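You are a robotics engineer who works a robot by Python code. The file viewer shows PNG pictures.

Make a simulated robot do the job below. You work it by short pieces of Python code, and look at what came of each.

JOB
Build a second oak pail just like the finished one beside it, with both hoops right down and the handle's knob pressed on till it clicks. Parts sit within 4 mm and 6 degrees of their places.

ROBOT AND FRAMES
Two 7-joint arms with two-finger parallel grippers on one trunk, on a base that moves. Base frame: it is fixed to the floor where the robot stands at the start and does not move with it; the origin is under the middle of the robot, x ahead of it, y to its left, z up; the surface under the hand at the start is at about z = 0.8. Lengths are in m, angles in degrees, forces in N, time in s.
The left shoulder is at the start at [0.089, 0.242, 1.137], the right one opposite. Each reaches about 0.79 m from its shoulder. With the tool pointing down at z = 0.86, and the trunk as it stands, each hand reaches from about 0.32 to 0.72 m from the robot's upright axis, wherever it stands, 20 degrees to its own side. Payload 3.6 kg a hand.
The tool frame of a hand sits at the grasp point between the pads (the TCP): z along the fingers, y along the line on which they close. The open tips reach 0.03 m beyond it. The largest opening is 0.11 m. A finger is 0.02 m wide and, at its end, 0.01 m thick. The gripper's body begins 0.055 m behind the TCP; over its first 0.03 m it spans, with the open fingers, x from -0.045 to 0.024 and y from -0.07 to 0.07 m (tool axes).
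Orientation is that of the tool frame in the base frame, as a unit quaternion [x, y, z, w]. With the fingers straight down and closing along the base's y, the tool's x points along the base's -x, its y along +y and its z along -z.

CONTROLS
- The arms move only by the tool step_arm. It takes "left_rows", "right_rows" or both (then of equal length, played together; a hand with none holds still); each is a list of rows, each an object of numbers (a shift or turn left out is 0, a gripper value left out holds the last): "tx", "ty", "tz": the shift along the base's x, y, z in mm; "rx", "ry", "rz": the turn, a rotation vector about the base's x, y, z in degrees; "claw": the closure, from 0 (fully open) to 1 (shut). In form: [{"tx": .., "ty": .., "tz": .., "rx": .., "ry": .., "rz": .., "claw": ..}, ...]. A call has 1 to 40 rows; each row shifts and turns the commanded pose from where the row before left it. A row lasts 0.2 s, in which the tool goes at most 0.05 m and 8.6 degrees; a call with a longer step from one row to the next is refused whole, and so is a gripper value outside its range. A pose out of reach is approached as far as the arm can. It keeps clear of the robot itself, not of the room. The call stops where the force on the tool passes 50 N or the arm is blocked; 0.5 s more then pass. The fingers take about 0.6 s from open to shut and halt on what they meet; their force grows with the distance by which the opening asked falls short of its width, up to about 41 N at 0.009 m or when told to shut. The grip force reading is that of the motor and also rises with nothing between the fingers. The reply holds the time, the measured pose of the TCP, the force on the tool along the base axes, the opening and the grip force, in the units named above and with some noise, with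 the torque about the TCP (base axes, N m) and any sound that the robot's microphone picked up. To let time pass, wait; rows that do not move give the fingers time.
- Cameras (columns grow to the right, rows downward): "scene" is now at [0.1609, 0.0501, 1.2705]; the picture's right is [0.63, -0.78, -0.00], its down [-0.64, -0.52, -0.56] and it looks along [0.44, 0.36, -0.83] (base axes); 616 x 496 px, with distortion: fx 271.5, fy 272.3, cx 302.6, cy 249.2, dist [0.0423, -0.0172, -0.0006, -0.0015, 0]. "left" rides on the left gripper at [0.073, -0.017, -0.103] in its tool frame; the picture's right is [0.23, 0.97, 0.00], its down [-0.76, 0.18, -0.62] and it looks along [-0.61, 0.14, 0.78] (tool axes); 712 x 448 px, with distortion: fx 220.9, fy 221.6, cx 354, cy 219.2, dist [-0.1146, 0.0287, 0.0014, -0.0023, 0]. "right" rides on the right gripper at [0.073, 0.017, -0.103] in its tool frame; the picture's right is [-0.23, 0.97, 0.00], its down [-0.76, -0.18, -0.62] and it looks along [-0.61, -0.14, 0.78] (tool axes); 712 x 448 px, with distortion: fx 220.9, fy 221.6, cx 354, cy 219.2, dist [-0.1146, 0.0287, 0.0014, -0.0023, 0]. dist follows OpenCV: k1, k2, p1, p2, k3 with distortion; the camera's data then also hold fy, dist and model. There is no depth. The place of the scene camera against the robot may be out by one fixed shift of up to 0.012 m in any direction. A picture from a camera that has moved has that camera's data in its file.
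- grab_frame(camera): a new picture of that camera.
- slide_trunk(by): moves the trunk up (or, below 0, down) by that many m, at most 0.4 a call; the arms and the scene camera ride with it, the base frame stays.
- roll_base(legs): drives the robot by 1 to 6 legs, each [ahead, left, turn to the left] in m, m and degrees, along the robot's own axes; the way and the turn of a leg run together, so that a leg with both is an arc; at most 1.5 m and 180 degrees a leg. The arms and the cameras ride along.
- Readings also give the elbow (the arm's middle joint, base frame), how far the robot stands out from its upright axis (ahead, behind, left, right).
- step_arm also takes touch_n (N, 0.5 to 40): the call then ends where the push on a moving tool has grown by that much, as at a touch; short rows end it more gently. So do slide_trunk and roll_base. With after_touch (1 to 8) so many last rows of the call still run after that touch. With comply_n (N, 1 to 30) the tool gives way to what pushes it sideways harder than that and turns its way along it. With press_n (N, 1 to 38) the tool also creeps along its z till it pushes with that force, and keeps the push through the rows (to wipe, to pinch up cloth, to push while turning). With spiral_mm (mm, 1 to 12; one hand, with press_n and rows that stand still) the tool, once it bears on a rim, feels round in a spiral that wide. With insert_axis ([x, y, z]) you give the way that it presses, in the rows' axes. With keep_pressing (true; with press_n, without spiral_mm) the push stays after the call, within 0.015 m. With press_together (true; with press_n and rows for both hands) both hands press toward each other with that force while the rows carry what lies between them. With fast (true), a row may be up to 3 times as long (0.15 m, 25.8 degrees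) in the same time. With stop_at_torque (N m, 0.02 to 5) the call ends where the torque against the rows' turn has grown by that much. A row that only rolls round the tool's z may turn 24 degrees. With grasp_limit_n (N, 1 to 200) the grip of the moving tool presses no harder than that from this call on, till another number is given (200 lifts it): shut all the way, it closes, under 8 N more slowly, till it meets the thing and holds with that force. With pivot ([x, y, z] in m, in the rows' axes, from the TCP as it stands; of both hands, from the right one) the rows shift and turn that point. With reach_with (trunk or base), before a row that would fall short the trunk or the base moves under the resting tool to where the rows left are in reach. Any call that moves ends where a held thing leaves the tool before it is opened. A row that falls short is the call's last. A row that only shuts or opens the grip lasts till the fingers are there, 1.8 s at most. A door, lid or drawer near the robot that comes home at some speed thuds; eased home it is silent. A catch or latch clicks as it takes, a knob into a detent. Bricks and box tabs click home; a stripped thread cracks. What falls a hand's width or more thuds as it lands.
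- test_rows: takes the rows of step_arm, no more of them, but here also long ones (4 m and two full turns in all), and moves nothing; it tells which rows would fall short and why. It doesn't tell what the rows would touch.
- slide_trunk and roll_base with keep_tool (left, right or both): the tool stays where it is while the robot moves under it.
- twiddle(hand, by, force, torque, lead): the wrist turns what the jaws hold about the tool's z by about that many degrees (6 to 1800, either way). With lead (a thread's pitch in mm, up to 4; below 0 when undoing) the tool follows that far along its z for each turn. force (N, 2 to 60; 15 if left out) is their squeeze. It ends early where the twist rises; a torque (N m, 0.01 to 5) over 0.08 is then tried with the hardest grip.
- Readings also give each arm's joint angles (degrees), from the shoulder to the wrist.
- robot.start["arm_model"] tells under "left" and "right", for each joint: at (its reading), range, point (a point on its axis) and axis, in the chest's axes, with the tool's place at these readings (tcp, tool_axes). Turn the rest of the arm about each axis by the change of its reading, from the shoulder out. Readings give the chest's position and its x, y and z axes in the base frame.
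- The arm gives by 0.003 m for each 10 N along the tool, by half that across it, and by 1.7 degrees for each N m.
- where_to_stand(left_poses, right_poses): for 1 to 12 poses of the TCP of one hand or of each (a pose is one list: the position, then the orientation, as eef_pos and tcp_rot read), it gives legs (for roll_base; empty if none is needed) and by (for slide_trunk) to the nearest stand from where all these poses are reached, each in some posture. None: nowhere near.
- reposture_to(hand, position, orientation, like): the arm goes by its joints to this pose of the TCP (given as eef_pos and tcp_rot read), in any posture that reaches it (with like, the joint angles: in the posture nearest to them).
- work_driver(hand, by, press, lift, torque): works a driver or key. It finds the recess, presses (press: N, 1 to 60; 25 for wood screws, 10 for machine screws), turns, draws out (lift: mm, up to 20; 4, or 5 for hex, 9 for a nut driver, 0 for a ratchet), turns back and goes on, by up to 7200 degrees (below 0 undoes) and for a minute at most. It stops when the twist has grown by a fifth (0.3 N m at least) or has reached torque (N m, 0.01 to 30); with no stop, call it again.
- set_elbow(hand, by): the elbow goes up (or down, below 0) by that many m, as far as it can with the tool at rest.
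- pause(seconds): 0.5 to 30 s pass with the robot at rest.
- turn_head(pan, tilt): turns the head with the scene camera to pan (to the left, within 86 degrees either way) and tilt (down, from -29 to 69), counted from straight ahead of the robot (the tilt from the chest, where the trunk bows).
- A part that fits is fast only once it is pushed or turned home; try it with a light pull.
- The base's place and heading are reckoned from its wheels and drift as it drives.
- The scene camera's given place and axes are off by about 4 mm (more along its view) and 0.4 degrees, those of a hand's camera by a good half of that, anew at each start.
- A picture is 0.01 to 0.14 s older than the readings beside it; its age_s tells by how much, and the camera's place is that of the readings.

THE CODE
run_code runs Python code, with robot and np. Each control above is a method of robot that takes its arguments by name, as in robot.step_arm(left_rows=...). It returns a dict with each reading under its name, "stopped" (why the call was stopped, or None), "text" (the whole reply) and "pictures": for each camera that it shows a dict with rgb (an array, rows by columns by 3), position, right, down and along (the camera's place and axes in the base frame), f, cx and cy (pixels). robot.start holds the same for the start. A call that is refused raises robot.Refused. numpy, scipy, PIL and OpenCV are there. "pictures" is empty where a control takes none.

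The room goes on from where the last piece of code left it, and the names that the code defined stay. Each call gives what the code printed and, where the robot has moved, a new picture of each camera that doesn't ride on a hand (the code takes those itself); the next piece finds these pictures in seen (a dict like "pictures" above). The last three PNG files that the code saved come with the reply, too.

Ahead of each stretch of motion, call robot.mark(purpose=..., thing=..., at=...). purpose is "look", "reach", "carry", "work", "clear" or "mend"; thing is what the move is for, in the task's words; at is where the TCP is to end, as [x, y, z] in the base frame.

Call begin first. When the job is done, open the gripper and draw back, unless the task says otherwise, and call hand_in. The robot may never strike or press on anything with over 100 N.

Request:
begin()

```text
The code runs in /workdir/runs/start0.
t: 0.0
left_eef_pos: [0.3902, 0.415, 1.0762]
left_tcp_rot: [-0.001, 1.0, 0.0, -0.001]
left_ft_force: [-0.4, 0.1, -0.1]
left_torque: [0.0, 0.01, 0.0]
left_grip_width: 0.1102
left_gripper_force: 0.1
left_joint angles: [93.2, 81.1, -56.0, 115.4, 163.9, -151.5, 99.4]
left_elbow: [0.1647, 0.5471, 1.1446]
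right_eef_pos: [0.3463, 0.0438, 1.1218]
right_tcp_rot: [-0.001, 1.0, -0.001, 0.001]
right_ft_force: [0.3, 0.0, -0.2]
right_torque: [-0.02, 0.02, 0.0]
right_grip_width: 0.1101
right_gripper_force: 0.0
right_joint angles: [140.3, 5.9, -94.8, 102.4, 158.5, -98.7, 122.3]
right_elbow: [0.3319, -0.2448, 1.3342]
trunk travel left (down, up): [-0.254, 0.509]
robot x, y, heading: [-0.0003, 0.0019, 0.2]
stands out: [0.442, 0.284, 0.614, 0.308]
chest position: [0.0704, 0.0005, 1.1409]
chest axes: [[0.9813, 0.0, -0.1925], [0.0, 1.0, -0.0002], [0.1925, 0.0002, 0.9813]]
head pan, tilt: [39.1, 55.6]
at 0 s; pictures: scene
```

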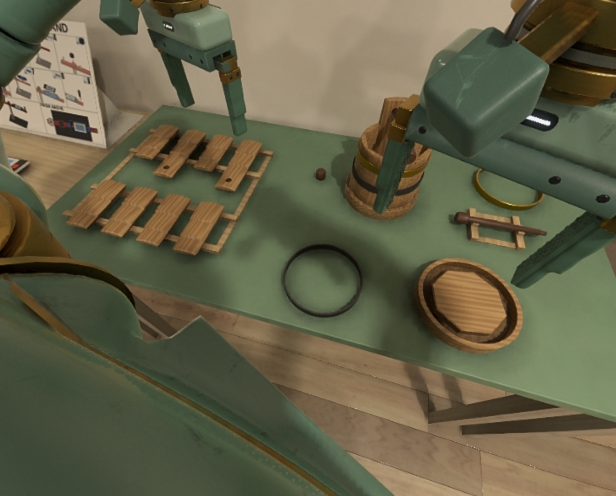

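```python
from PIL import Image
import cv2, os
print(robot.start.keys())
print(robot.start['arm_model'])
P={}
for c in ['scene','left','right']:
    r=robot.grab_frame(camera=c)
    p=r['pictures'][c]; P[c]=p
    print(c,{k:v for k,v in p.items() if k!='rgb'})
    im=Image.fromarray(p['rgb']); im.resize((im.width*2,im.height*2),Image.LANCZOS).save(c+'.png')
```

```text
dict_keys(['stopped', 'text', 't', 'left_eef_pos', 'left_tcp_rot', 'left_ft_force', 'left_torque', 'left_grip_width', 'left_gripper_force', 'left_joint angles', 'left_elbow', 'right_eef_pos', 'right_tcp_rot', 'right_ft_force', 'right_torque', 'right_grip_width', 'right_gripper_force', 'right_joint angles', 'right_elbow', 'trunk travel left (down, up)', 'robot x, y, heading', 'stands out', 'chest position', 'chest axes', 'head pan, tilt', 'pictures', 'arm_model'])
{'left': {'at': [93.22, 81.11, -56.0, 115.37, 163.86, -151.52, 99.36], 'range': [[-66.0, 170.0], [-23.0, 147.0], [-147.0, 147.0], [2.0, 144.0], [-164.0, 164.0], [-164.0, 164.0], [-172.0, 172.0]], 'point': [[0.0194, 0.1734, 0.0002], [0.0194, 0.2415, 0.0002], [0.0338, 0.3339, 0.0011], [0.0904, 0.546, 0.0207], [0.1637, 0.5207, 0.0784], [0.2899, 0.4151, 0.1847], [0.3004, 0.4151, 0.1307]], 'axis': [[0.0, -1.0, -0.0002], [-0.0566, -0.0002, 0.9984], [-0.1543, -0.988, -0.009], [0.5985, -0.0862, -0.7965], [-0.6442, 0.5392, -0.5425], [-0.9347, 0.1398, 0.3269], [-0.1919, -0.0004, 0.9814]], 'slides': [False, False, False, False, False, False, False], 'tcp': [0.3263, 0.4152, -0.0018], 'tool_axes': [[-0.9814, -0.0009, -0.1919], [-0.001, 1.0, 0.0002], [0.1919, 0.0004, -0.9814]]}, 'right': {'at': [140.32, 5.86, -94.84, 102.38, 158.51, -98.75, 122.33], 'range': [[-66.0, 170.0], [-23.0, 147.0], [-147.0, 147.0], [2.0, 144.0], [-164.0, 164.0], [-164.0, 164.0], [-172.0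, 172.0]], 'point': [[0.0194, -0.1739, 0.0001], [0.0194, -0.242, 0.0001], [0.0788, -0.2515, 0.0718], [0.2212, -0.245, 0.2398], [0.2393, -0.1504, 0.2489], [0.2375, 0.0435, 0.2214], [0.2481, 0.0435, 0.1675]], 'axis': [[0.0, -1.0, -0.0002], [0.7699, 0.0002, -0.6381], [0.6348, -0.1023, 0.7659], [-0.7617, 0.0838, 0.6425], [-0.0093, 0.9901, -0.1401], [0.8146, 0.4634, -0.3488], [0.1936, 0.0005, -0.9811]], 'slides': [False, False, False, False, False, False, False], 'tcp': [0.2743, 0.0436, 0.035], 'tool_axes': [[-0.9811, -0.0001, -0.1936], [-0.0002, 1.0, 0.0004], [0.1936, 0.0005, -0.9811]]}}
scene {'position': array([0.1609, 0.0501, 1.2705]), 'right': array([ 6.312e-01, -7.756e-01, -1.000e-04]), 'down': array([-0.6404, -0.521 , -0.5643]), 'along': array([ 0.4376,  0.3563, -0.8256]), 'f': 271.5, 'cx': 302.6, 'cy': 249.2, 'fy': 272.3, 'dist': array([ 0.0423, -0.0172, -0.0006, -0.0015,  0.    ]), 'model': 'radial', 'age_s': 0.053}
left {'position': array([0.3161, 0.3983, 1.1784]), 'right': array([-2.292e-01,  9.734e-01,  9.000e-04]), 'down': array([0.761 , 0.1787, 0.6237]), 'along': array([ 0.607 ,  0.1436, -0.7817]), 'f': 220.9, 'cx': 354.0, 'cy': 219.2, 'fy': 221.6, 'dist': array([-0.1146,  0.0287,  0.0014, -0.0023,  0.    ]), 'model': 'radial', 'age_s': 0.037}
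right {'position': array([0.2728, 0.0589, 1.2254]), 'right': array([ 2.267e-01,  9.740e-01, -2.000e-04]), 'down': array([ 0.7615, -0.1771,  0.6234]), 'along': array([ 0.6071, -0.1415, -0.7819]), 'f': 220.9, 'cx': 354.0, 'cy': 219.2, 'fy': 221.6, 'dist': array([-0.1146,  0.0287,  0.0014, -0.0023,  0.    ]), 'model': 'radial', 'age_s': 0.04}
at 0 s; pictures: scene.png, left.png, right.png
```

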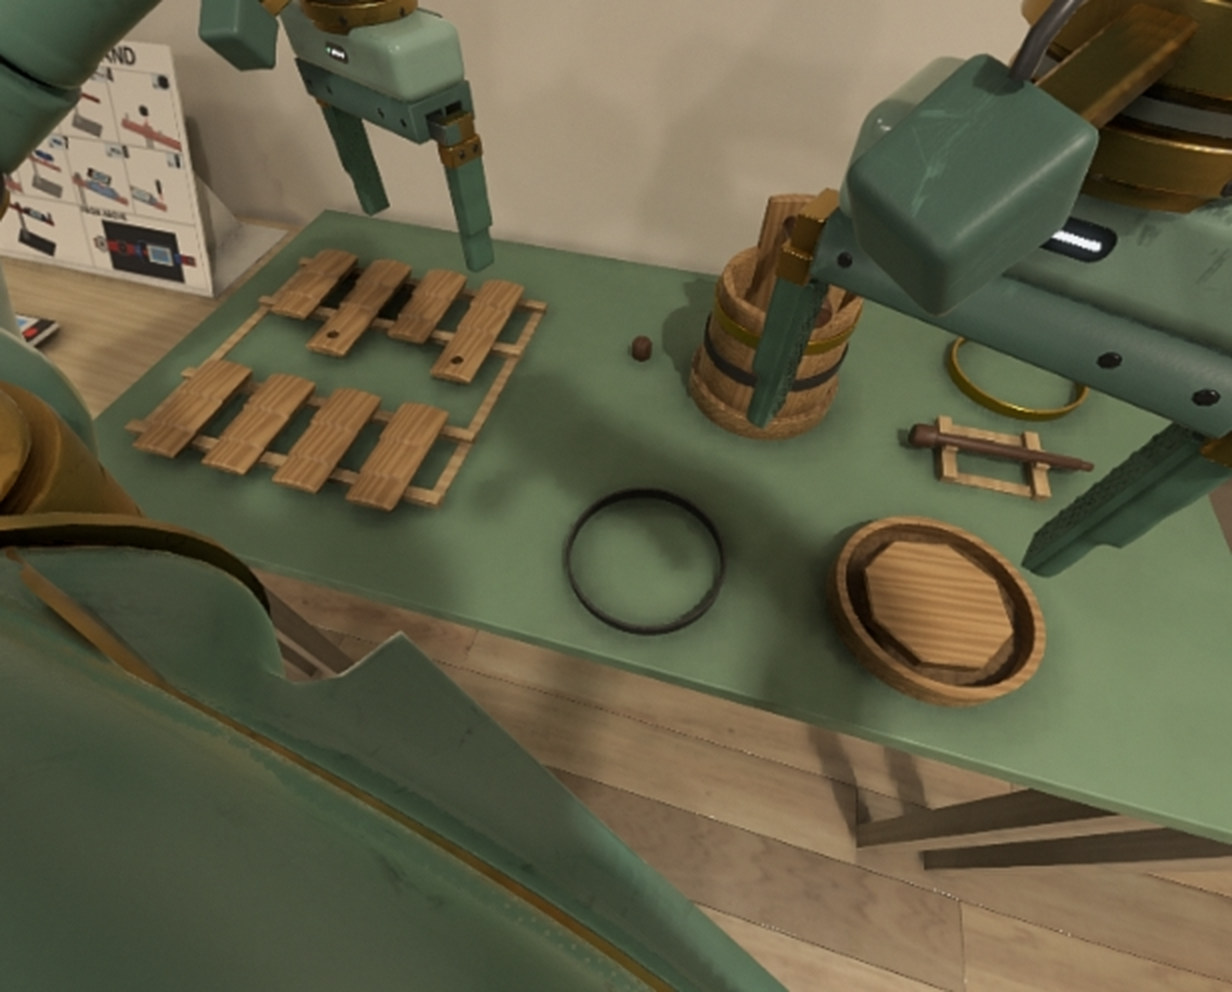

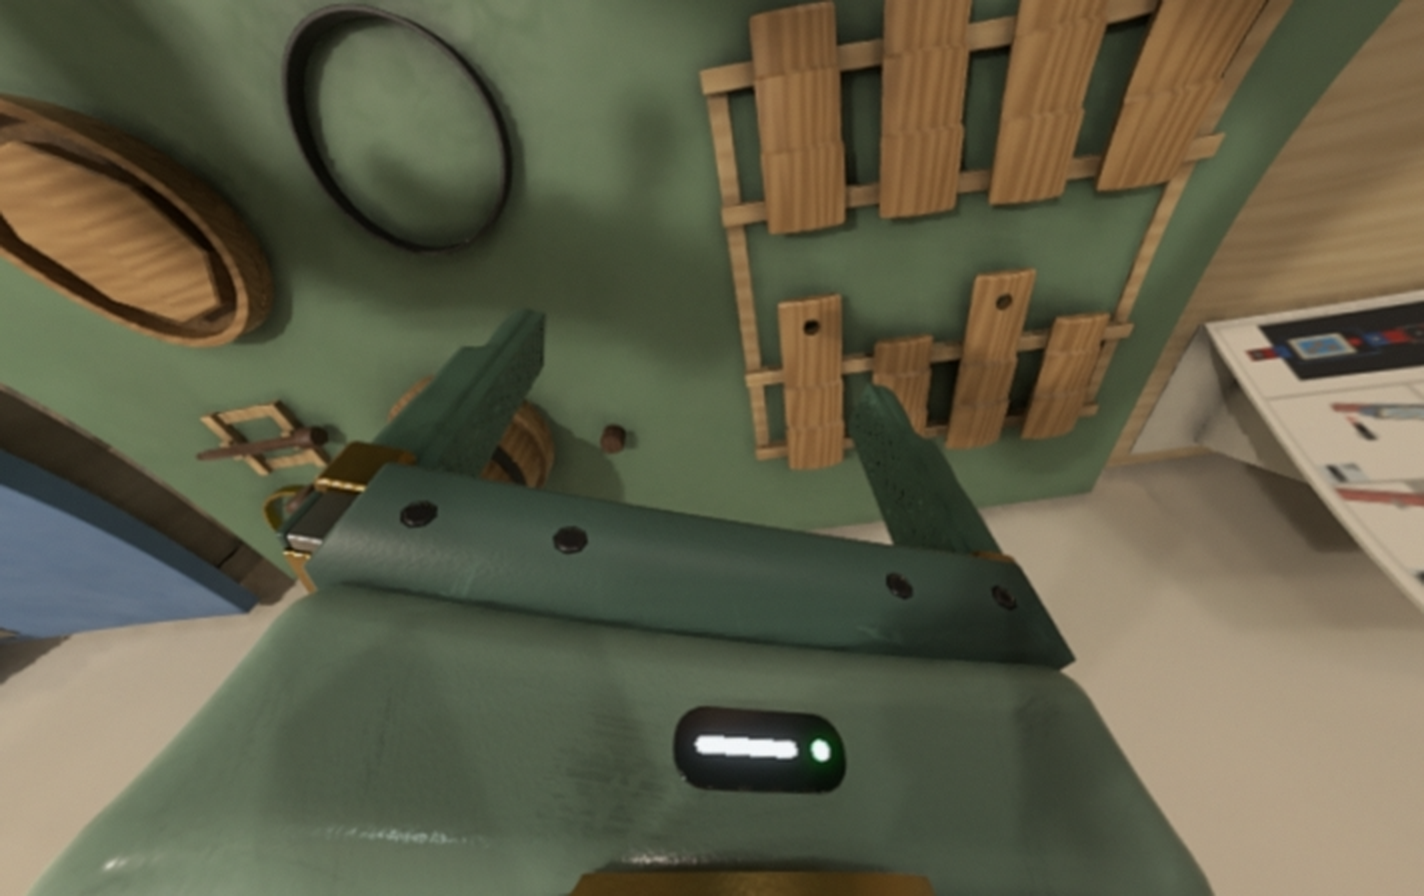

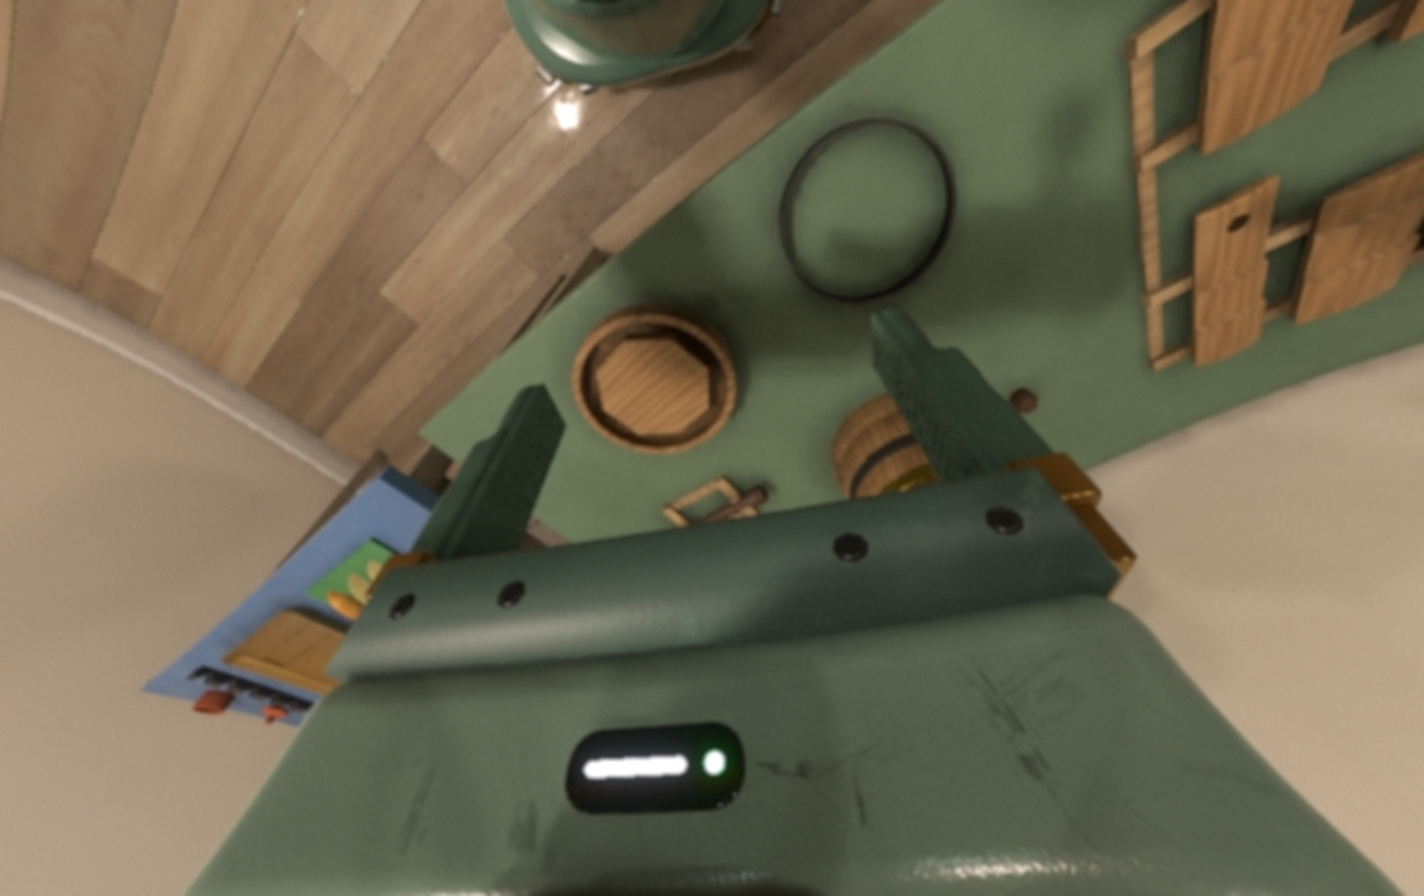

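```python
from scipy.spatial.transform import Rotation as Rot
from PIL import ImageDraw
def Kof(p): return np.array([[p['f'],0,p['cx']],[0,p.get('fy',p['f']),p['cy']],[0,0,1.]])
def Rof(p): return np.array([p['right'],p['down'],p['along']])
def proj(p,X):
    X=np.atleast_2d(np.array(X,float))
    c=(X-p['position'])@Rof(p).T
    x=c[:,0]/c[:,2]; y=c[:,1]/c[:,2]
    k1,k2,p1,p2,k3=p['dist']
    r2=x*x+y*y; d=1+k1*r2+k2*r2*r2+k3*r2**3
    xd=x*d+2*p1*x*y+p2*(r2+2*x*x); yd=y*d+p1*(r2+2*y*y)+2*p2*x*y
    uv=np.stack([p['f']*xd+p['cx'],p['fy']*yd+p['cy']],1)
    uv[c[:,2]<=0.005]=-1e4
    if k2<0: uv[r2>3.5]=-1e4
    return uv
def ray(p,uv):
    uv=np.array(uv,float).reshape(-1,1,2)
    n=cv2.undistortPointsIter(uv,Kof(p),np.array(p['dist']),None,None,(cv2.TERM_CRITERIA_COUNT|cv2.TERM_CRITERIA_EPS,200,1e-9)).reshape(-1,2)
    d=np.c_[n,np.ones(len(n))]@Rof(p)
    return d/np.linalg.norm(d,axis=1,keepdims=True)
def onz(p,uv,z):
    d=ray(p,uv); t=(z-p['position'][2])/d[:,2]
    return p['position']+d*t[:,None]
def tri(obs):
    A=np.zeros((3,3)); b=np.zeros(3); L=[]
    for p,uv in obs:
        d=ray(p,uv)[0]; M=np.eye(3)-np.outer(d,d); A+=M; b+=M@p['position']; L.append((M,p['position']))
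    X=np.linalg.solve(A,b)
    return X,[round(float(np.linalg.norm(M@(X-o))*1000),1) for M,o in L]
def ortho(p,z,xr,yr,res=0.001):
    xs=np.arange(xr[1],xr[0],-res); ys=np.arange(yr[1],yr[0],-res)
    X,Y=np.meshgrid(xs,ys,indexing='ij')
    uv=proj(p,np.c_[X.ravel(),Y.ravel(),np.full(X.size,z)]).astype(np.float32)
    return cv2.remap(p['rgb'],uv[:,0].reshape(X.shape),uv[:,1].reshape(X.shape),cv2.INTER_CUBIC)
def crop(p,box,s,name,grid=True,pts=None,lines=None):
    im=Image.fromarray(p['rgb']).crop(box); im=im.resize((im.width*s,im.height*s),Image.BICUBIC)
    d=ImageDraw.Draw(im)
    if grid:
        st=20 if s<6 else 10
        for u in range((box[0]//st+1)*st,box[2],st):
            x=(u-box[0]+.5)*s; d.line([(x,0),(x,8)],fill=(255,255,0)); d.text((x+2,8),str(u),fill=(255,255,0))
        for v in range((box[1]//st+1)*st,box[3],st):
            y=(v-box[1]+.5)*s; d.line([(0,y),(8,y)],fill=(255,255,0)); d.text((10,y-5),str(v),fill=(255,255,0))
    if pts is not None:
        for u,v in proj(p,pts):
            x=(u-box[0]+.5)*s;y=(v-box[1]+.5)*s; d.ellipse([x-1.5,y-1.5,x+1.5,y+1.5],fill=(0,255,255))
    if lines is not None:
        for L in lines:
            q=proj(p,L); q=[((u-box[0]+.5)*s,(v-box[1]+.5)*s) for u,v in q if u>-5000]
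            if len(q)>1: d.line(q,fill=(0,255,255))
    im.save(name); return im
np.set_printoptions(precision=4,suppress=True)
P0=P.copy()
print('knob',tri([(P['scene'],(320.5,174)),(P['left'],(306.5,219)),(P['right'],(511.5,200))]))
print('hole',tri([(P['scene'],(228.5,180)),(P['left'],(405.5,163)),(P['right'],(619,111))]))
Image.fromarray(ortho(P['scene'],0.8,(0.1,0.9),(-0.3,0.9))).save('o.png')
crop(P['scene'],(330,80,450,230),7,'a.png')
crop(P['scene'],(400,160,570,360),6,'b.png')
```

```text
knob (array([0.6272, 0.367 , 0.8018]), [5.8, 3.5, 2.6])
hole (array([0.4525, 0.526 , 0.8113]), [5.0, 2.3, 4.3])
at 0 s; pictures: o.png, a.png, b.png
```

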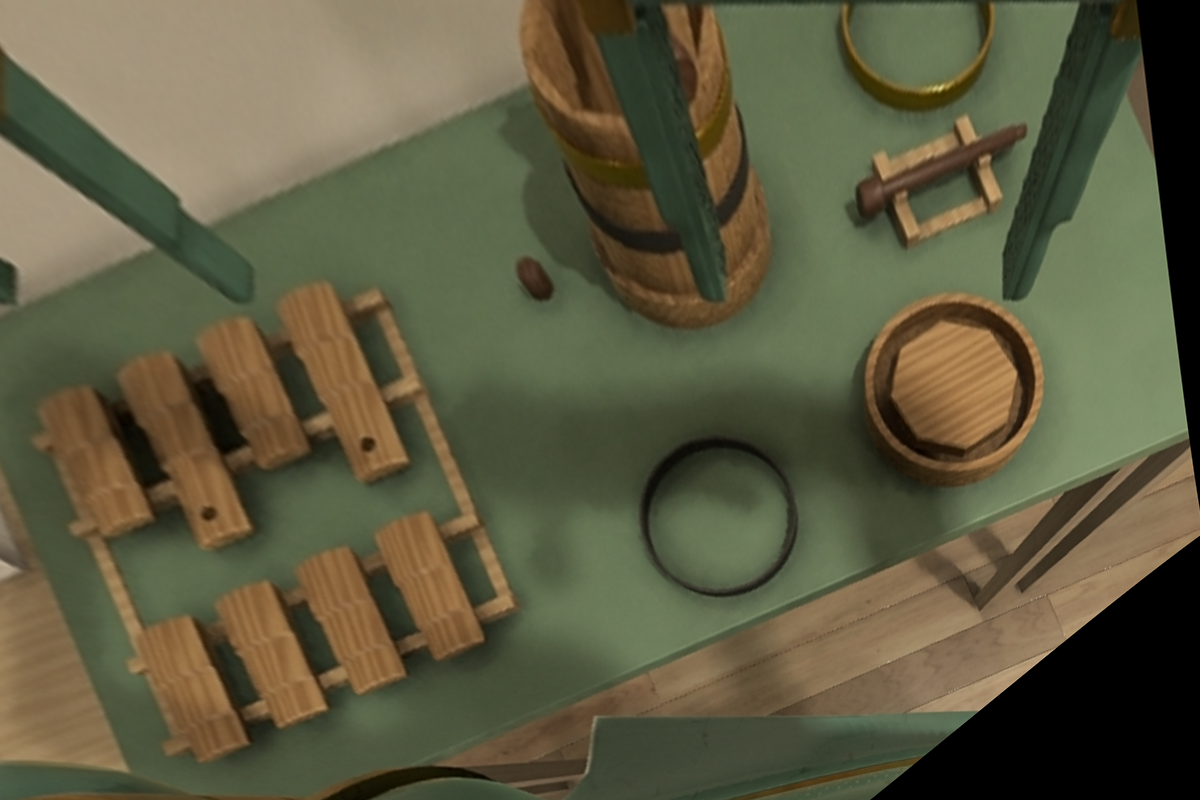

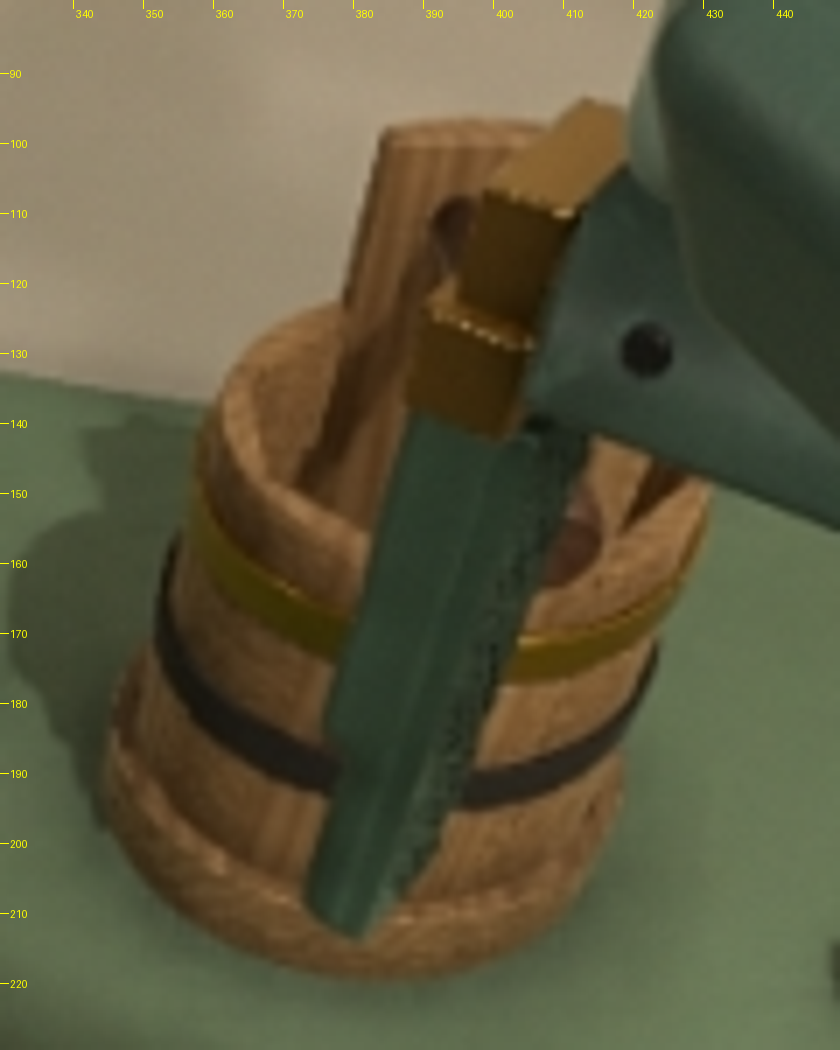

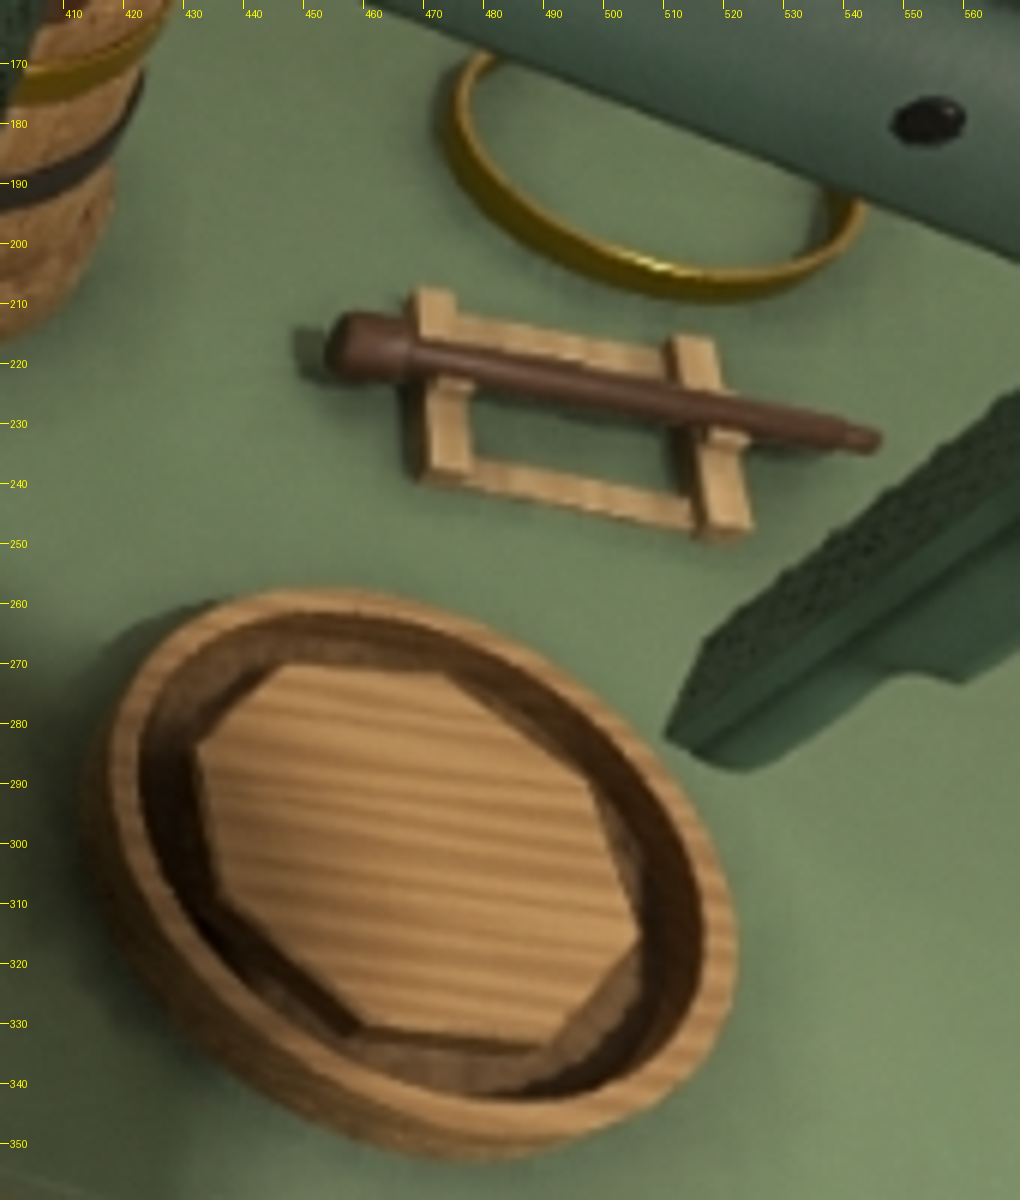

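```python
def grab(c,n=4):
    ps=[robot.grab_frame(camera=c)['pictures'][c] for i in range(n)]
    p=dict(ps[-1]); p['rgb']=np.clip(np.mean([q['rgb'].astype(float) for q in ps],0)+.5,0,255).astype(np.uint8)
    for k in ['position','right','down','along']: p[k]=np.mean([q[k] for q in ps],0)
    U,S,Vt=np.linalg.svd(Rof(p)); R=U@Vt; p['right'],p['down'],p['along']=R
    return p
P0={c:grab(c) for c in ['scene','left','right']}
crop(P0['left'],(340,0,660,250),4,'a.png')
crop(P0['scene'],(55,110,285,265),6,'b.png')
crop(P0['right'],(270,140,400,270),8,'c.png')
print(robot.grab_frame(camera='scene')['text'])
```

```text
taken
at 0 s; pictures: a.png, b.png, c.png
```

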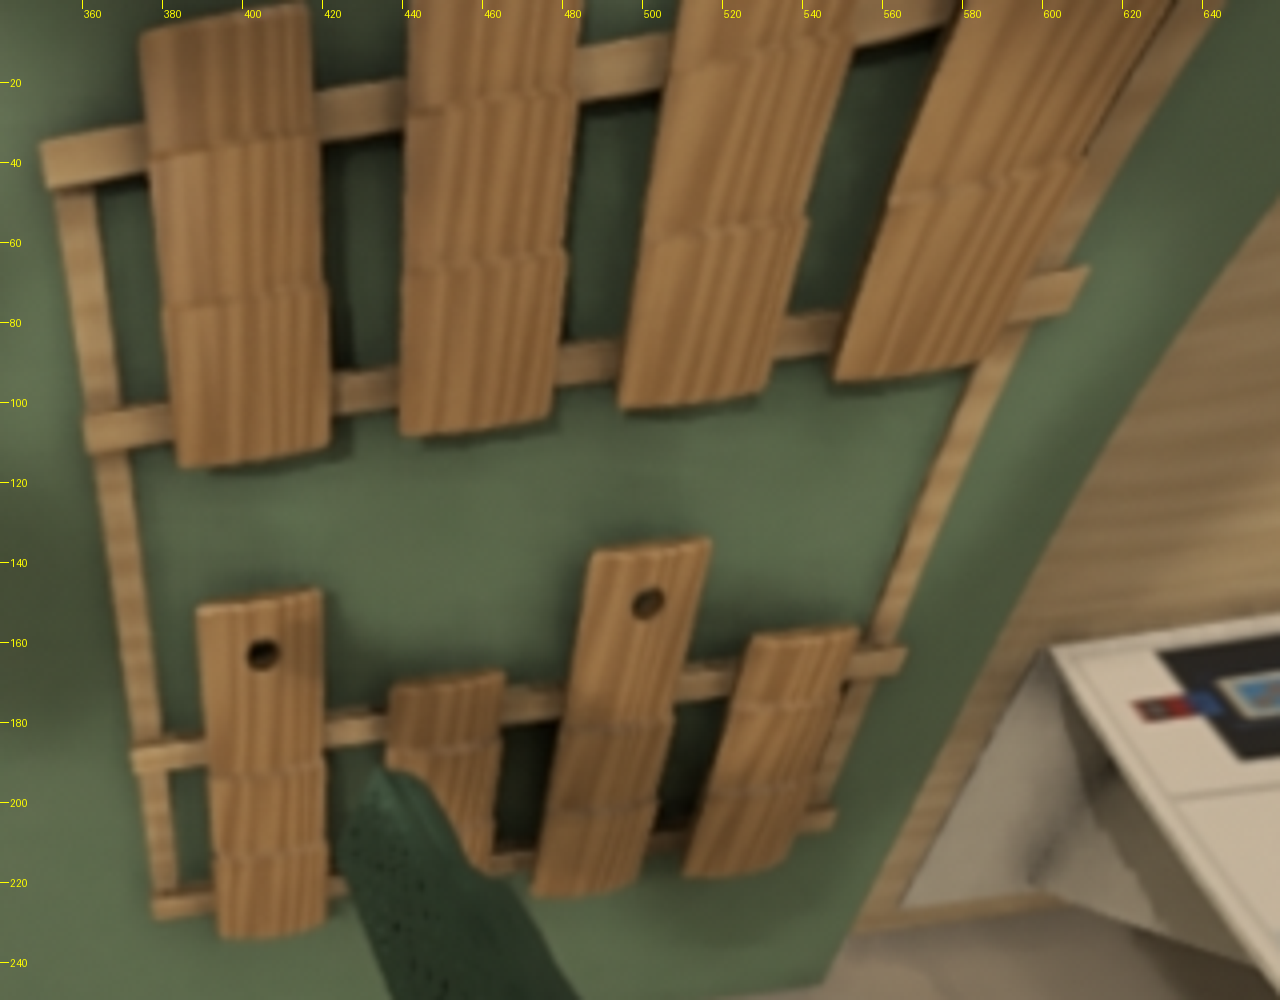

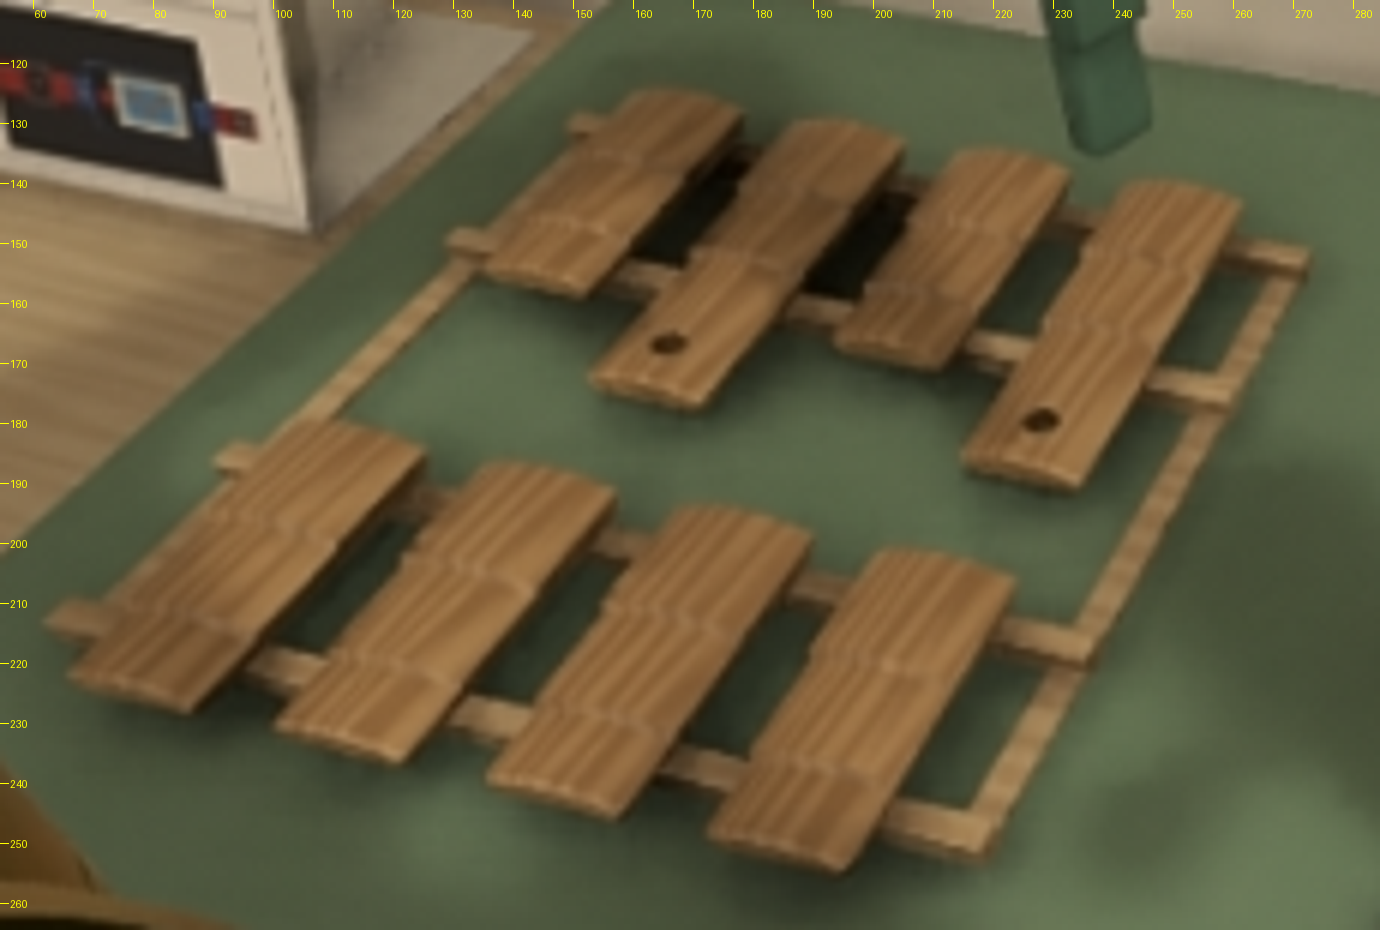

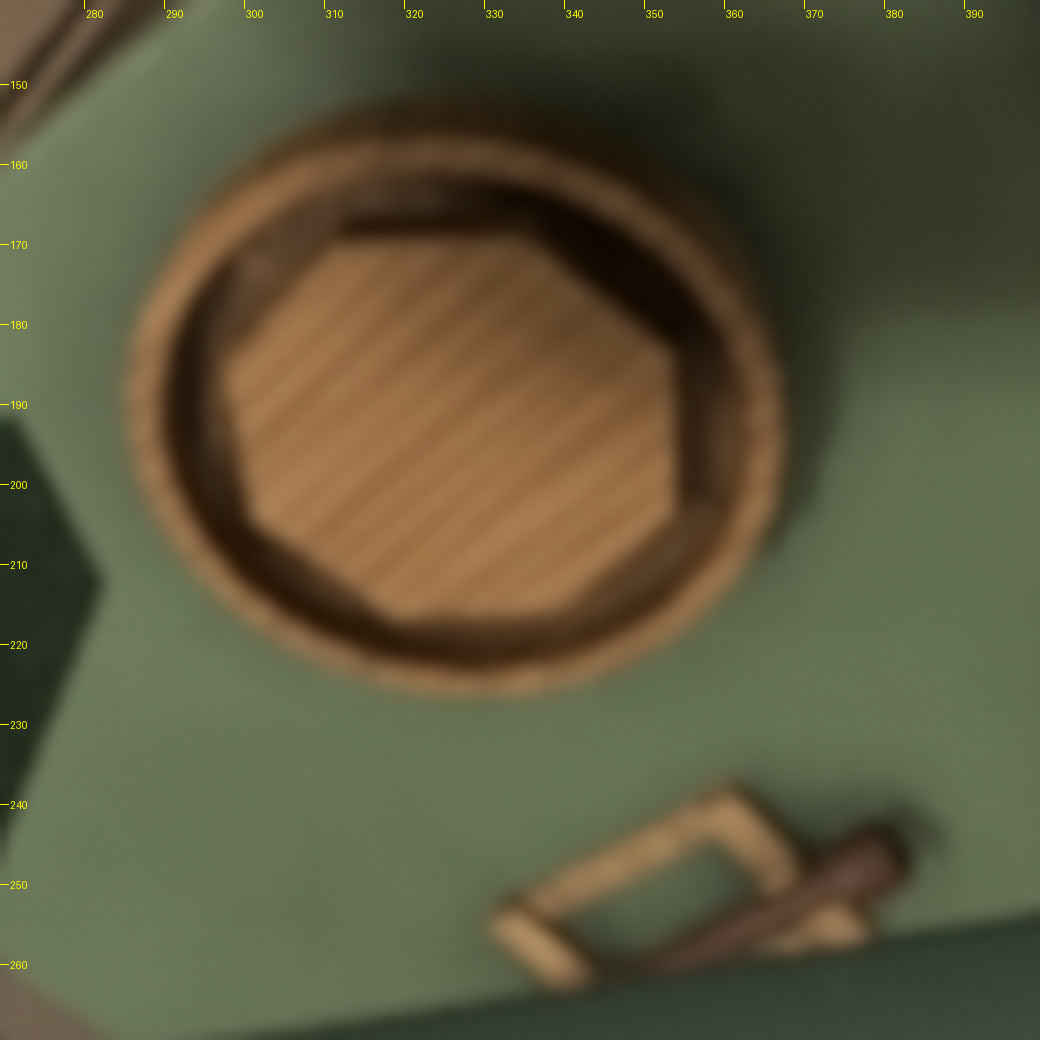

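```python
from scipy.optimize import least_squares
def cp(box,s,pts): return [(box[0]+x/s-.5,box[1]+y/s-.5) for x,y in pts]
octS=cp((400,160),6,[(283,662),(443,673),(587,778),(640,935),(540,1045),(363,1025),(222,897),(196,748)])
octR=cp((270,140),8,[(679,512),(565,614),(393,620),(250,522),(222,368),(337,240),(525,236),(675,352)])
obs=[{'scene':a,'right':b} for a,b in zip(octS,octR)]
S=cp((55,110),6,[(1041,420),(668,344),(1310,258),(1230,396),(1092,650),(988,845),(445,240),(567,124),(213,460),(1016,578),(812,533),(617,488),(427,447)])
L=cp((340,0),4,[(263,654),(648,603),(154,919),(131,751),(85,424),(40,144),(905,648),(832,812),(1089,268),(180,466),(402,435),(621,408),(836,380)])
obs+=[{'scene':a,'left':b} for a,b in zip(S,L)]
obs[8]['right']=(619,111)
obs.append({'scene':(320.3,173.7),'left':(306.3,218.7),'right':(511.3,199.8)})
def adj(p,d):
    q=dict(p); q['position']=p['position']+d[:3]; R=Rot.from_rotvec(d[3:]).as_matrix()
    for k in ['right','down','along']: q[k]=R@p[k]
    return q
X0=np.array([tri([(P0[c],uv) for c,uv in o.items()])[0] for o in obs])
def res(x):
    C={c:adj(P0[c],x[6*i:6*i+6]) for i,c in enumerate(['scene','left','right'])}
    X=x[18:].reshape(-1,3); r=[]
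    for o,Xi in zip(obs,X):
        for c,uv in o.items(): r+=list((proj(C[c],Xi)[0]-uv)/0.5)
    r+=list(x[:3]/0.008)+list(x[3:6]/0.005)+list(x[6:9]/0.002)+list(x[9:12]/0.003)+list(x[12:15]/0.002)+list(x[15:18]/0.003)
    return np.array(r)
s=least_squares(res,np.r_[np.zeros(18),X0.ravel()],loss='soft_l1')
print(s.x[:18].reshape(3,6)); X=s.x[18:].reshape(-1,3); print(X); print(np.abs(s.fun).max())
c=X[:8].mean(0); print(c,np.linalg.norm(X[:8]-c,axis=1),np.degrees(np.arctan2(*(X[:8]-c)[:,1::-1].T)))
C0={c:adj(P0[c],s.x[6*i:6*i+6]) for i,c in enumerate(['scene','left','right'])}
print(np.degrees(np.arctan2(*(X[10]-X[13])[1::-1])))
crop(P0['scene'],(305,158,337,190),20,'a.png'); crop(P0['left'],(290,203,322,235),20,'b.png'); crop(P0['right'],(495,184,527,216),20,'c.png')
```

```text
[[-0.0037 -0.0011  0.016  -0.0029 -0.0001 -0.0041]
 [ 0.     -0.0002 -0.0003 -0.0005  0.0004  0.0045]
 [ 0.0002  0.0003 -0.0002  0.002  -0.0005 -0.0015]]
[[ 0.5438 -0.0027  0.8213]
 [ 0.5701 -0.0433  0.8232]
 [ 0.5558 -0.089   0.8292]
 [ 0.5149 -0.1166  0.8284]
 [ 0.4726 -0.1092  0.817 ]
 [ 0.4446 -0.0675  0.8194]
 [ 0.4519 -0.02    0.8257]
 [ 0.4905  0.0075  0.8292]
 [ 0.4501  0.5222  0.8218]
 [ 0.3831  0.6809  0.8197]
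 [ 0.6201  0.5273  0.8031]
 [ 0.5175  0.4824  0.8106]
 [ 0.3811  0.4245  0.8103]
 [ 0.2965  0.3876  0.8098]
 [ 0.3672  0.8329  0.8089]
 [ 0.4576  0.8733  0.8062]
 [ 0.2282  0.7752  0.8083]
 [ 0.3842  0.4631  0.8224]
 [ 0.3509  0.5425  0.8213]
 [ 0.3174  0.6218  0.821 ]
 [ 0.2832  0.7006  0.8203]
 [ 0.6273  0.3671  0.8061]]
1.9956768643773908
[ 0.5055 -0.0551  0.8242] [0.0649 0.0656 0.0609 0.0623 0.0637 0.0623 0.0641 0.0645] [  53.8487   10.3795  -34.022   -81.3693 -121.3343 -168.5137  146.7713
  103.5056]
23.340312360813734
at 0 s; pictures: a.png, b.png, c.png
```

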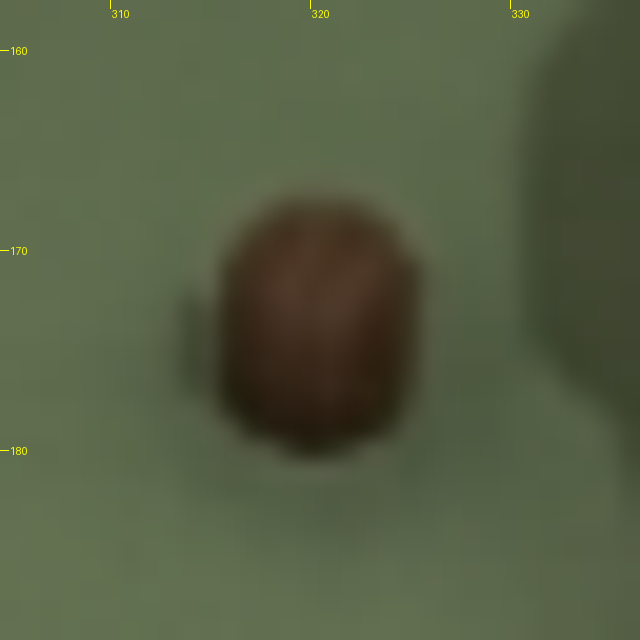

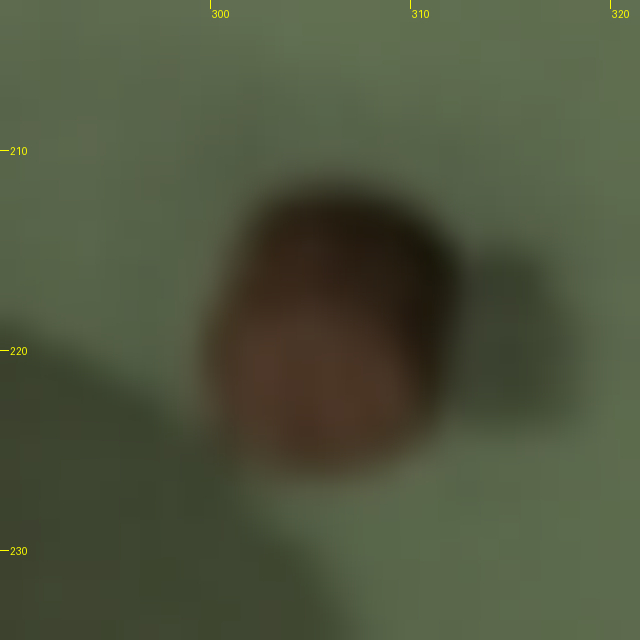

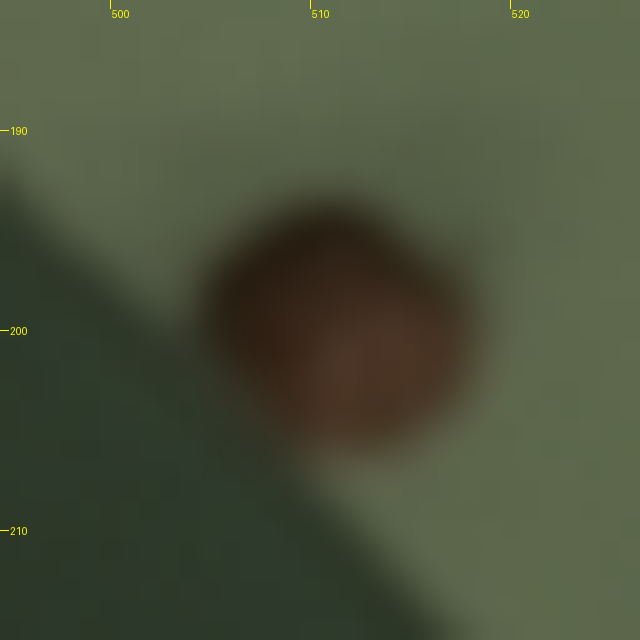

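```python
AM=robot.start['arm_model']
def rv(a,t):
    a=np.array(a,float); a/=np.linalg.norm(a); K=np.array([[0,-a[2],a[1]],[a[2],0,-a[0]],[-a[1],a[0],0]]); t=np.radians(t)
    return np.eye(3)+np.sin(t)*K+(1-np.cos(t))*K@K
Rz=lambda t: rv([0,0,1],t); Ry=lambda t: rv([0,1,0],t); Rx=lambda t: rv([1,0,0],t)
RD=np.diag([-1.,1,-1])
def fk(h,q,ch):
    m=AM[h]; R=ch[1].copy(); t=ch[0].copy(); pts=[];axs=[]
    for i in range(7):
        p=np.array(m['point'][i]); a=np.array(m['axis'][i])
        pts.append(R@p+t); axs.append(R@a)
        Ri=rv(a,q[i]-m['at'][i]); t=t+R@(p-Ri@p); R=R@Ri
    return R@np.array(m['tcp'])+t, R@np.array(m['tool_axes']).T, np.array(pts), np.array(axs)
def chest(r): return np.array(r['chest position']),np.array(r['chest axes']).T
ch0=chest(robot.start)
for h in ['left','right']:
    print(fk(h,robot.start[h+'_joint angles'],ch0)[:3])
def ik(h,p,R,q0,ch,it=60,mid=0.02):
    q=np.array(q0,float); lo,hi=np.array(AM[h]['range']).T
    for k in range(it):
        pp,RR,pts,axs=fk(h,q,ch)
        e=np.r_[p-pp,0.3*Rot.from_matrix(R@RR.T).as_rotvec()]
        if np.linalg.norm(e)<2e-4 and k>2: break
        J=np.vstack([np.cross(axs,pp-pts).T,0.3*axs.T])
        Ji=J.T@np.linalg.inv(J@J.T+1e-4*np.eye(6))
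        n=(q-(lo+hi)/2)/((hi-lo)/2)
        dq=Ji@e-(np.eye(7)-Ji@J)@(mid*5*n**5)*(k<it-10)
        dq=np.degrees(dq); dq*=min(1,12/np.abs(dq).max()); q=np.clip(q+dq,lo+1,hi-1)
    return q,np.linalg.norm(e),np.min(np.minimum(q-lo,hi-q)),pts[3]
TH=23.3; RT=Rz(TH)
def T(u,v,z): return RT@np.array([u,v,z])
def toT(p): return np.array(p)@RT
print(toT(X[8:])); print(toT(c))
def Q(R): return list(Rot.from_matrix(R).as_quat())
Lp=[list(T(u,v,0.83))+Q(RT@RD) for u,v in [(0.49,0.30),(0.49,0.56),(0.72,0.30),(0.72,0.56),(0.72,0.09)]]
Rp=[list(T(u,v,z))+Q(RT@RD) for u,v,z in [(0.5,-0.25,0.95),(0.38,-0.25,0.95),(0.44,-0.32,0.95),(0.45,0.1,1.05)]]
print(robot.where_to_stand(left_poses=Lp,right_poses=Rp)['text'])
Rp+=[list(T(u,v,z))+Q(RT@RD) for u,v,z in [(0.64,-0.26,0.83),(0.72,-0.32,0.82)]]
print(robot.where_to_stand(left_poses=Lp,right_poses=Rp)['text'])
```

```text
(array([0.3901, 0.4154, 1.0761]), array([[-1.    , -0.0009, -0.0013],
       [-0.0009,  1.    , -0.0004],
       [ 0.0013, -0.0004, -1.    ]]), array([[0.0895, 0.1739, 1.1373],
       [0.0895, 0.242 , 1.1373],
       [0.1038, 0.3344, 1.1354],
       [0.1631, 0.5465, 1.1437],
       [0.2462, 0.5211, 1.1862],
       [0.3904, 0.4155, 1.2661],
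       [0.3903, 0.4154, 1.2111]]))
(array([0.3462, 0.0442, 1.1226]), array([[-1.    , -0.0004,  0.0006],
       [-0.0004,  1.    ,  0.0017],
       [-0.0006,  0.0016, -1.    ]]), array([[ 0.0895, -0.1734,  1.1373],
       [ 0.0895, -0.2415,  1.1373],
       [ 0.1616, -0.2511,  1.1962],
       [ 0.3337, -0.2447,  1.3336],
       [ 0.3532, -0.1501,  1.3391],
       [ 0.3461,  0.0438,  1.3126],
       [ 0.3461,  0.0439,  1.2576]]))
[[0.62   0.3016 0.8218]
 [0.6212 0.4738 0.8197]
 [0.7781 0.239  0.8031]
 [0.6661 0.2384 0.8106]
 [0.5179 0.2392 0.8103]
 [0.4256 0.2387 0.8098]
 [0.6667 0.6198 0.8089]
 [0.7657 0.6211 0.8062]
 [0.5163 0.6217 0.8083]
 [0.536  0.2734 0.8224]
 [0.5369 0.3594 0.8213]
 [0.5375 0.4456 0.821 ]
 [0.5372 0.5315 0.8203]
 [0.7213 0.089  0.8061]]
[ 0.4425 -0.2506  0.8242]
legs: [[0.075, 0.075, 0.0]]
by: 0.0
legs: None
by: None
at 0 s; pictures: scene
```

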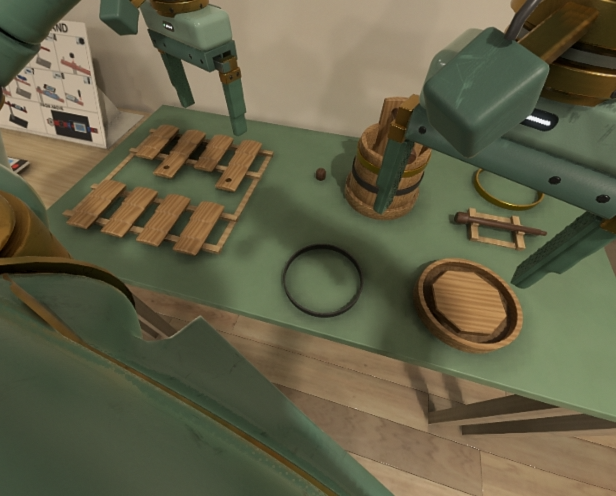

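```python
for z in [0.1,0.3,0.5,0.8]: print(z,onz(C0['right'],[(295,45),(370,20),(255,2)],z).round(3).tolist())
print('edge',toT(onz(C0['scene'],[(200,306),(400,361),(610,420)],0.795)))
crop(P0['right'],(220,0,480,150),5,'a.png')
def chest_at(u0,v0,hd,ch=ch0):
    return T(u0,v0,0)+Rz(hd)@ch[0], Rz(hd)@ch[1]
qL0=robot.start['left_joint angles']; qR0=robot.start['right_joint angles']
cB=np.array([0.5055,-0.0551,0])
for (u0,v0,hd) in [(0.0985,0.039,0),(0.08,0.12,10),(0.09,0.17,23.3),(0.06,0.17,10)]:
    ch=chest_at(u0,v0,hd); print('stand',u0,v0,hd)
    for u,v in [(0.49,0.30),(0.49,0.56),(0.73,0.30),(0.73,0.56)]:
        q,e,m,el=ik('left',T(u,v,0.83),RT@RD,qL0,ch); print(' L',u,v,q.round(),round(e,4),round(m),el.round(2))
    for k in range(0,8,2):
        a=33+45*k; p=cB+Rz(a)@[0.062,0,0.95]
        q,e,m,el=ik('right',p,RT@RD,qR0,ch); print(' R',a,q.round(),round(e,4),round(m),el.round(2))
```

```text
0.1 [[0.183, -0.17, 0.1], [0.172, 0.153, 0.1], [0.01, -0.269, 0.1]]
0.3 [[0.199, -0.129, 0.3], [0.19, 0.136, 0.3], [0.057, -0.211, 0.3]]
0.5 [[0.215, -0.088, 0.5], [0.208, 0.119, 0.5], [0.104, -0.152, 0.5]]
0.8 [[0.239, -0.027, 0.8], [0.235, 0.094, 0.8], [0.174, -0.065, 0.8]]
edge [[ 0.308   0.2246  0.795 ]
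 [ 0.3103 -0.1494  0.795 ]
 [ 0.3113 -0.462   0.795 ]]
stand 0.0985 0.039 0
 L 0.49 0.3 [ 62. 102. -87. 141.  87. -74.  89.] 0.0 3 [0.14 0.63 1.16]
 L 0.49 0.56 [  94.  127. -110.  105.  109.  -75.   22.] 0.0 20 [0.   0.58 1.15]
 L 0.73 0.3 [ 59.  71. -57.  87. 108. -99.  67.] 0.0 56 [0.27 0.6  1.07]
 L 0.73 0.56 [ 67.  79. -74.  46. 123. -88.  13.] 0.0002 41 [0.24 0.62 1.1 ]
 R 33 [ 109.   28.  -99.  103.  126. -100.   82.] 0.0 38 [ 0.45 -0.29  1.17]
 R 123 [ 113.   28. -102.  121.  124.  -95.   97.] 0.0001 23 [ 0.45 -0.29  1.19]
 R 213 [ 113.   46. -102.  132.  124.  -98.   91.] 0.0001 12 [ 0.4  -0.37  1.18]
 R 303 [ 109.   44.  -99.  113.  125. -102.   77.] 0.0 31 [ 0.41 -0.36  1.17]
stand 0.08 0.12 10
 L 0.49 0.3 [  58.   66.  -68.  133.  100. -107.  111.] 0.0 11 [0.14 0.69 1.04]
 L 0.49 0.56 [ 68. 104. -87. 116. 104. -71.  46.] 0.0001 28 [-0.02  0.69  1.17]
 L 0.73 0.3 [  68.   38.  -52.   71.  100. -117.   76.] 0.0 47 [0.27 0.61 1.01]
 L 0.73 0.56 [  67.   57.  -49.   51.  102. -105.   34.] 0.0 49 [0.19 0.67 1.05]
 R 33 [ 109.   52. -100.  107.  126. -103.   73.] 0.0001 37 [ 0.41 -0.27  1.16]
 R 123 [ 113.   55. -104.  126.  124. -100.   88.] 0.0 18 [ 0.39 -0.28  1.17]
 R 213 [ 114.   73. -104.  132.  125. -104.   78.] 0.0 12 [ 0.32 -0.35  1.16]
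 R 303 [ 110.   67. -101.  112.  125. -105.   65.] 0.0 32 [ 0.35 -0.33  1.16]
stand 0.09 0.17 23.3
 L 0.49 0.3 [  66.   36.  -74.  120.  105. -122.  120.] 0.0 24 [0.14 0.69 0.99]
 L 0.49 0.56 [ 55.  78. -62. 117. 103. -95.  67.] 0.0 27 [-0.05  0.75  1.08]
 L 0.73 0.3 [  76.    7.  -54.   47.   88. -115.   68.] 0.0001 30 [0.26 0.58 1.02]
 L 0.73 0.56 [  75.   30.  -45.   41.   89. -112.   38.] 0.0001 39 [0.19 0.68 1.03]
 R 33 [ 117.   82. -107.  117.  125. -107.   68.] 0.0001 27 [ 0.38 -0.25  1.15]
 R 123 [ 121.   88. -110.  136.  126. -109.   83.] 0.0 8 [ 0.35 -0.27  1.14]
 R 213 [ 127.  108. -110.  137.  130. -123.   72.] 0.0001 7 [ 0.26 -0.3   1.1 ]
 R 303 [ 124.   97. -111.  117.  126. -114.   58.] 0.0001 27 [ 0.31 -0.28  1.12]
stand 0.06 0.17 10
 L 0.49 0.3 [  62.   55.  -69.  127.  103. -114.  118.] 0.0 17 [0.15 0.7  1.02]
 L 0.49 0.56 [ 62.  98. -78. 119. 102. -75.  58.] 0.0 25 [-0.03  0.74  1.15]
 L 0.73 0.3 [  71.   28.  -53.   61.   96. -117.   75.] 0.0 47 [0.27 0.6  1.01]
 L 0.73 0.56 [  68.   51.  -47.   50.   99. -108.   40.] 0.0002 48 [0.18 0.69 1.04]
 R 33 [ 107.   53.  -98.   97.  126. -104.   63.] 0.0001 38 [ 0.36 -0.24  1.16]
 R 123 [ 111.   59. -102.  119.  125. -102.   77.] 0.0 25 [ 0.34 -0.26  1.16]
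 R 213 [ 113.   75. -103.  123.  125. -106.   67.] 0.0001 21 [ 0.27 -0.31  1.15]
 R 303 [ 109.   67.  -99.  101.  126. -106.   54.] 0.0 38 [ 0.31 -0.29  1.15]
at 0 s; pictures: a.png
```

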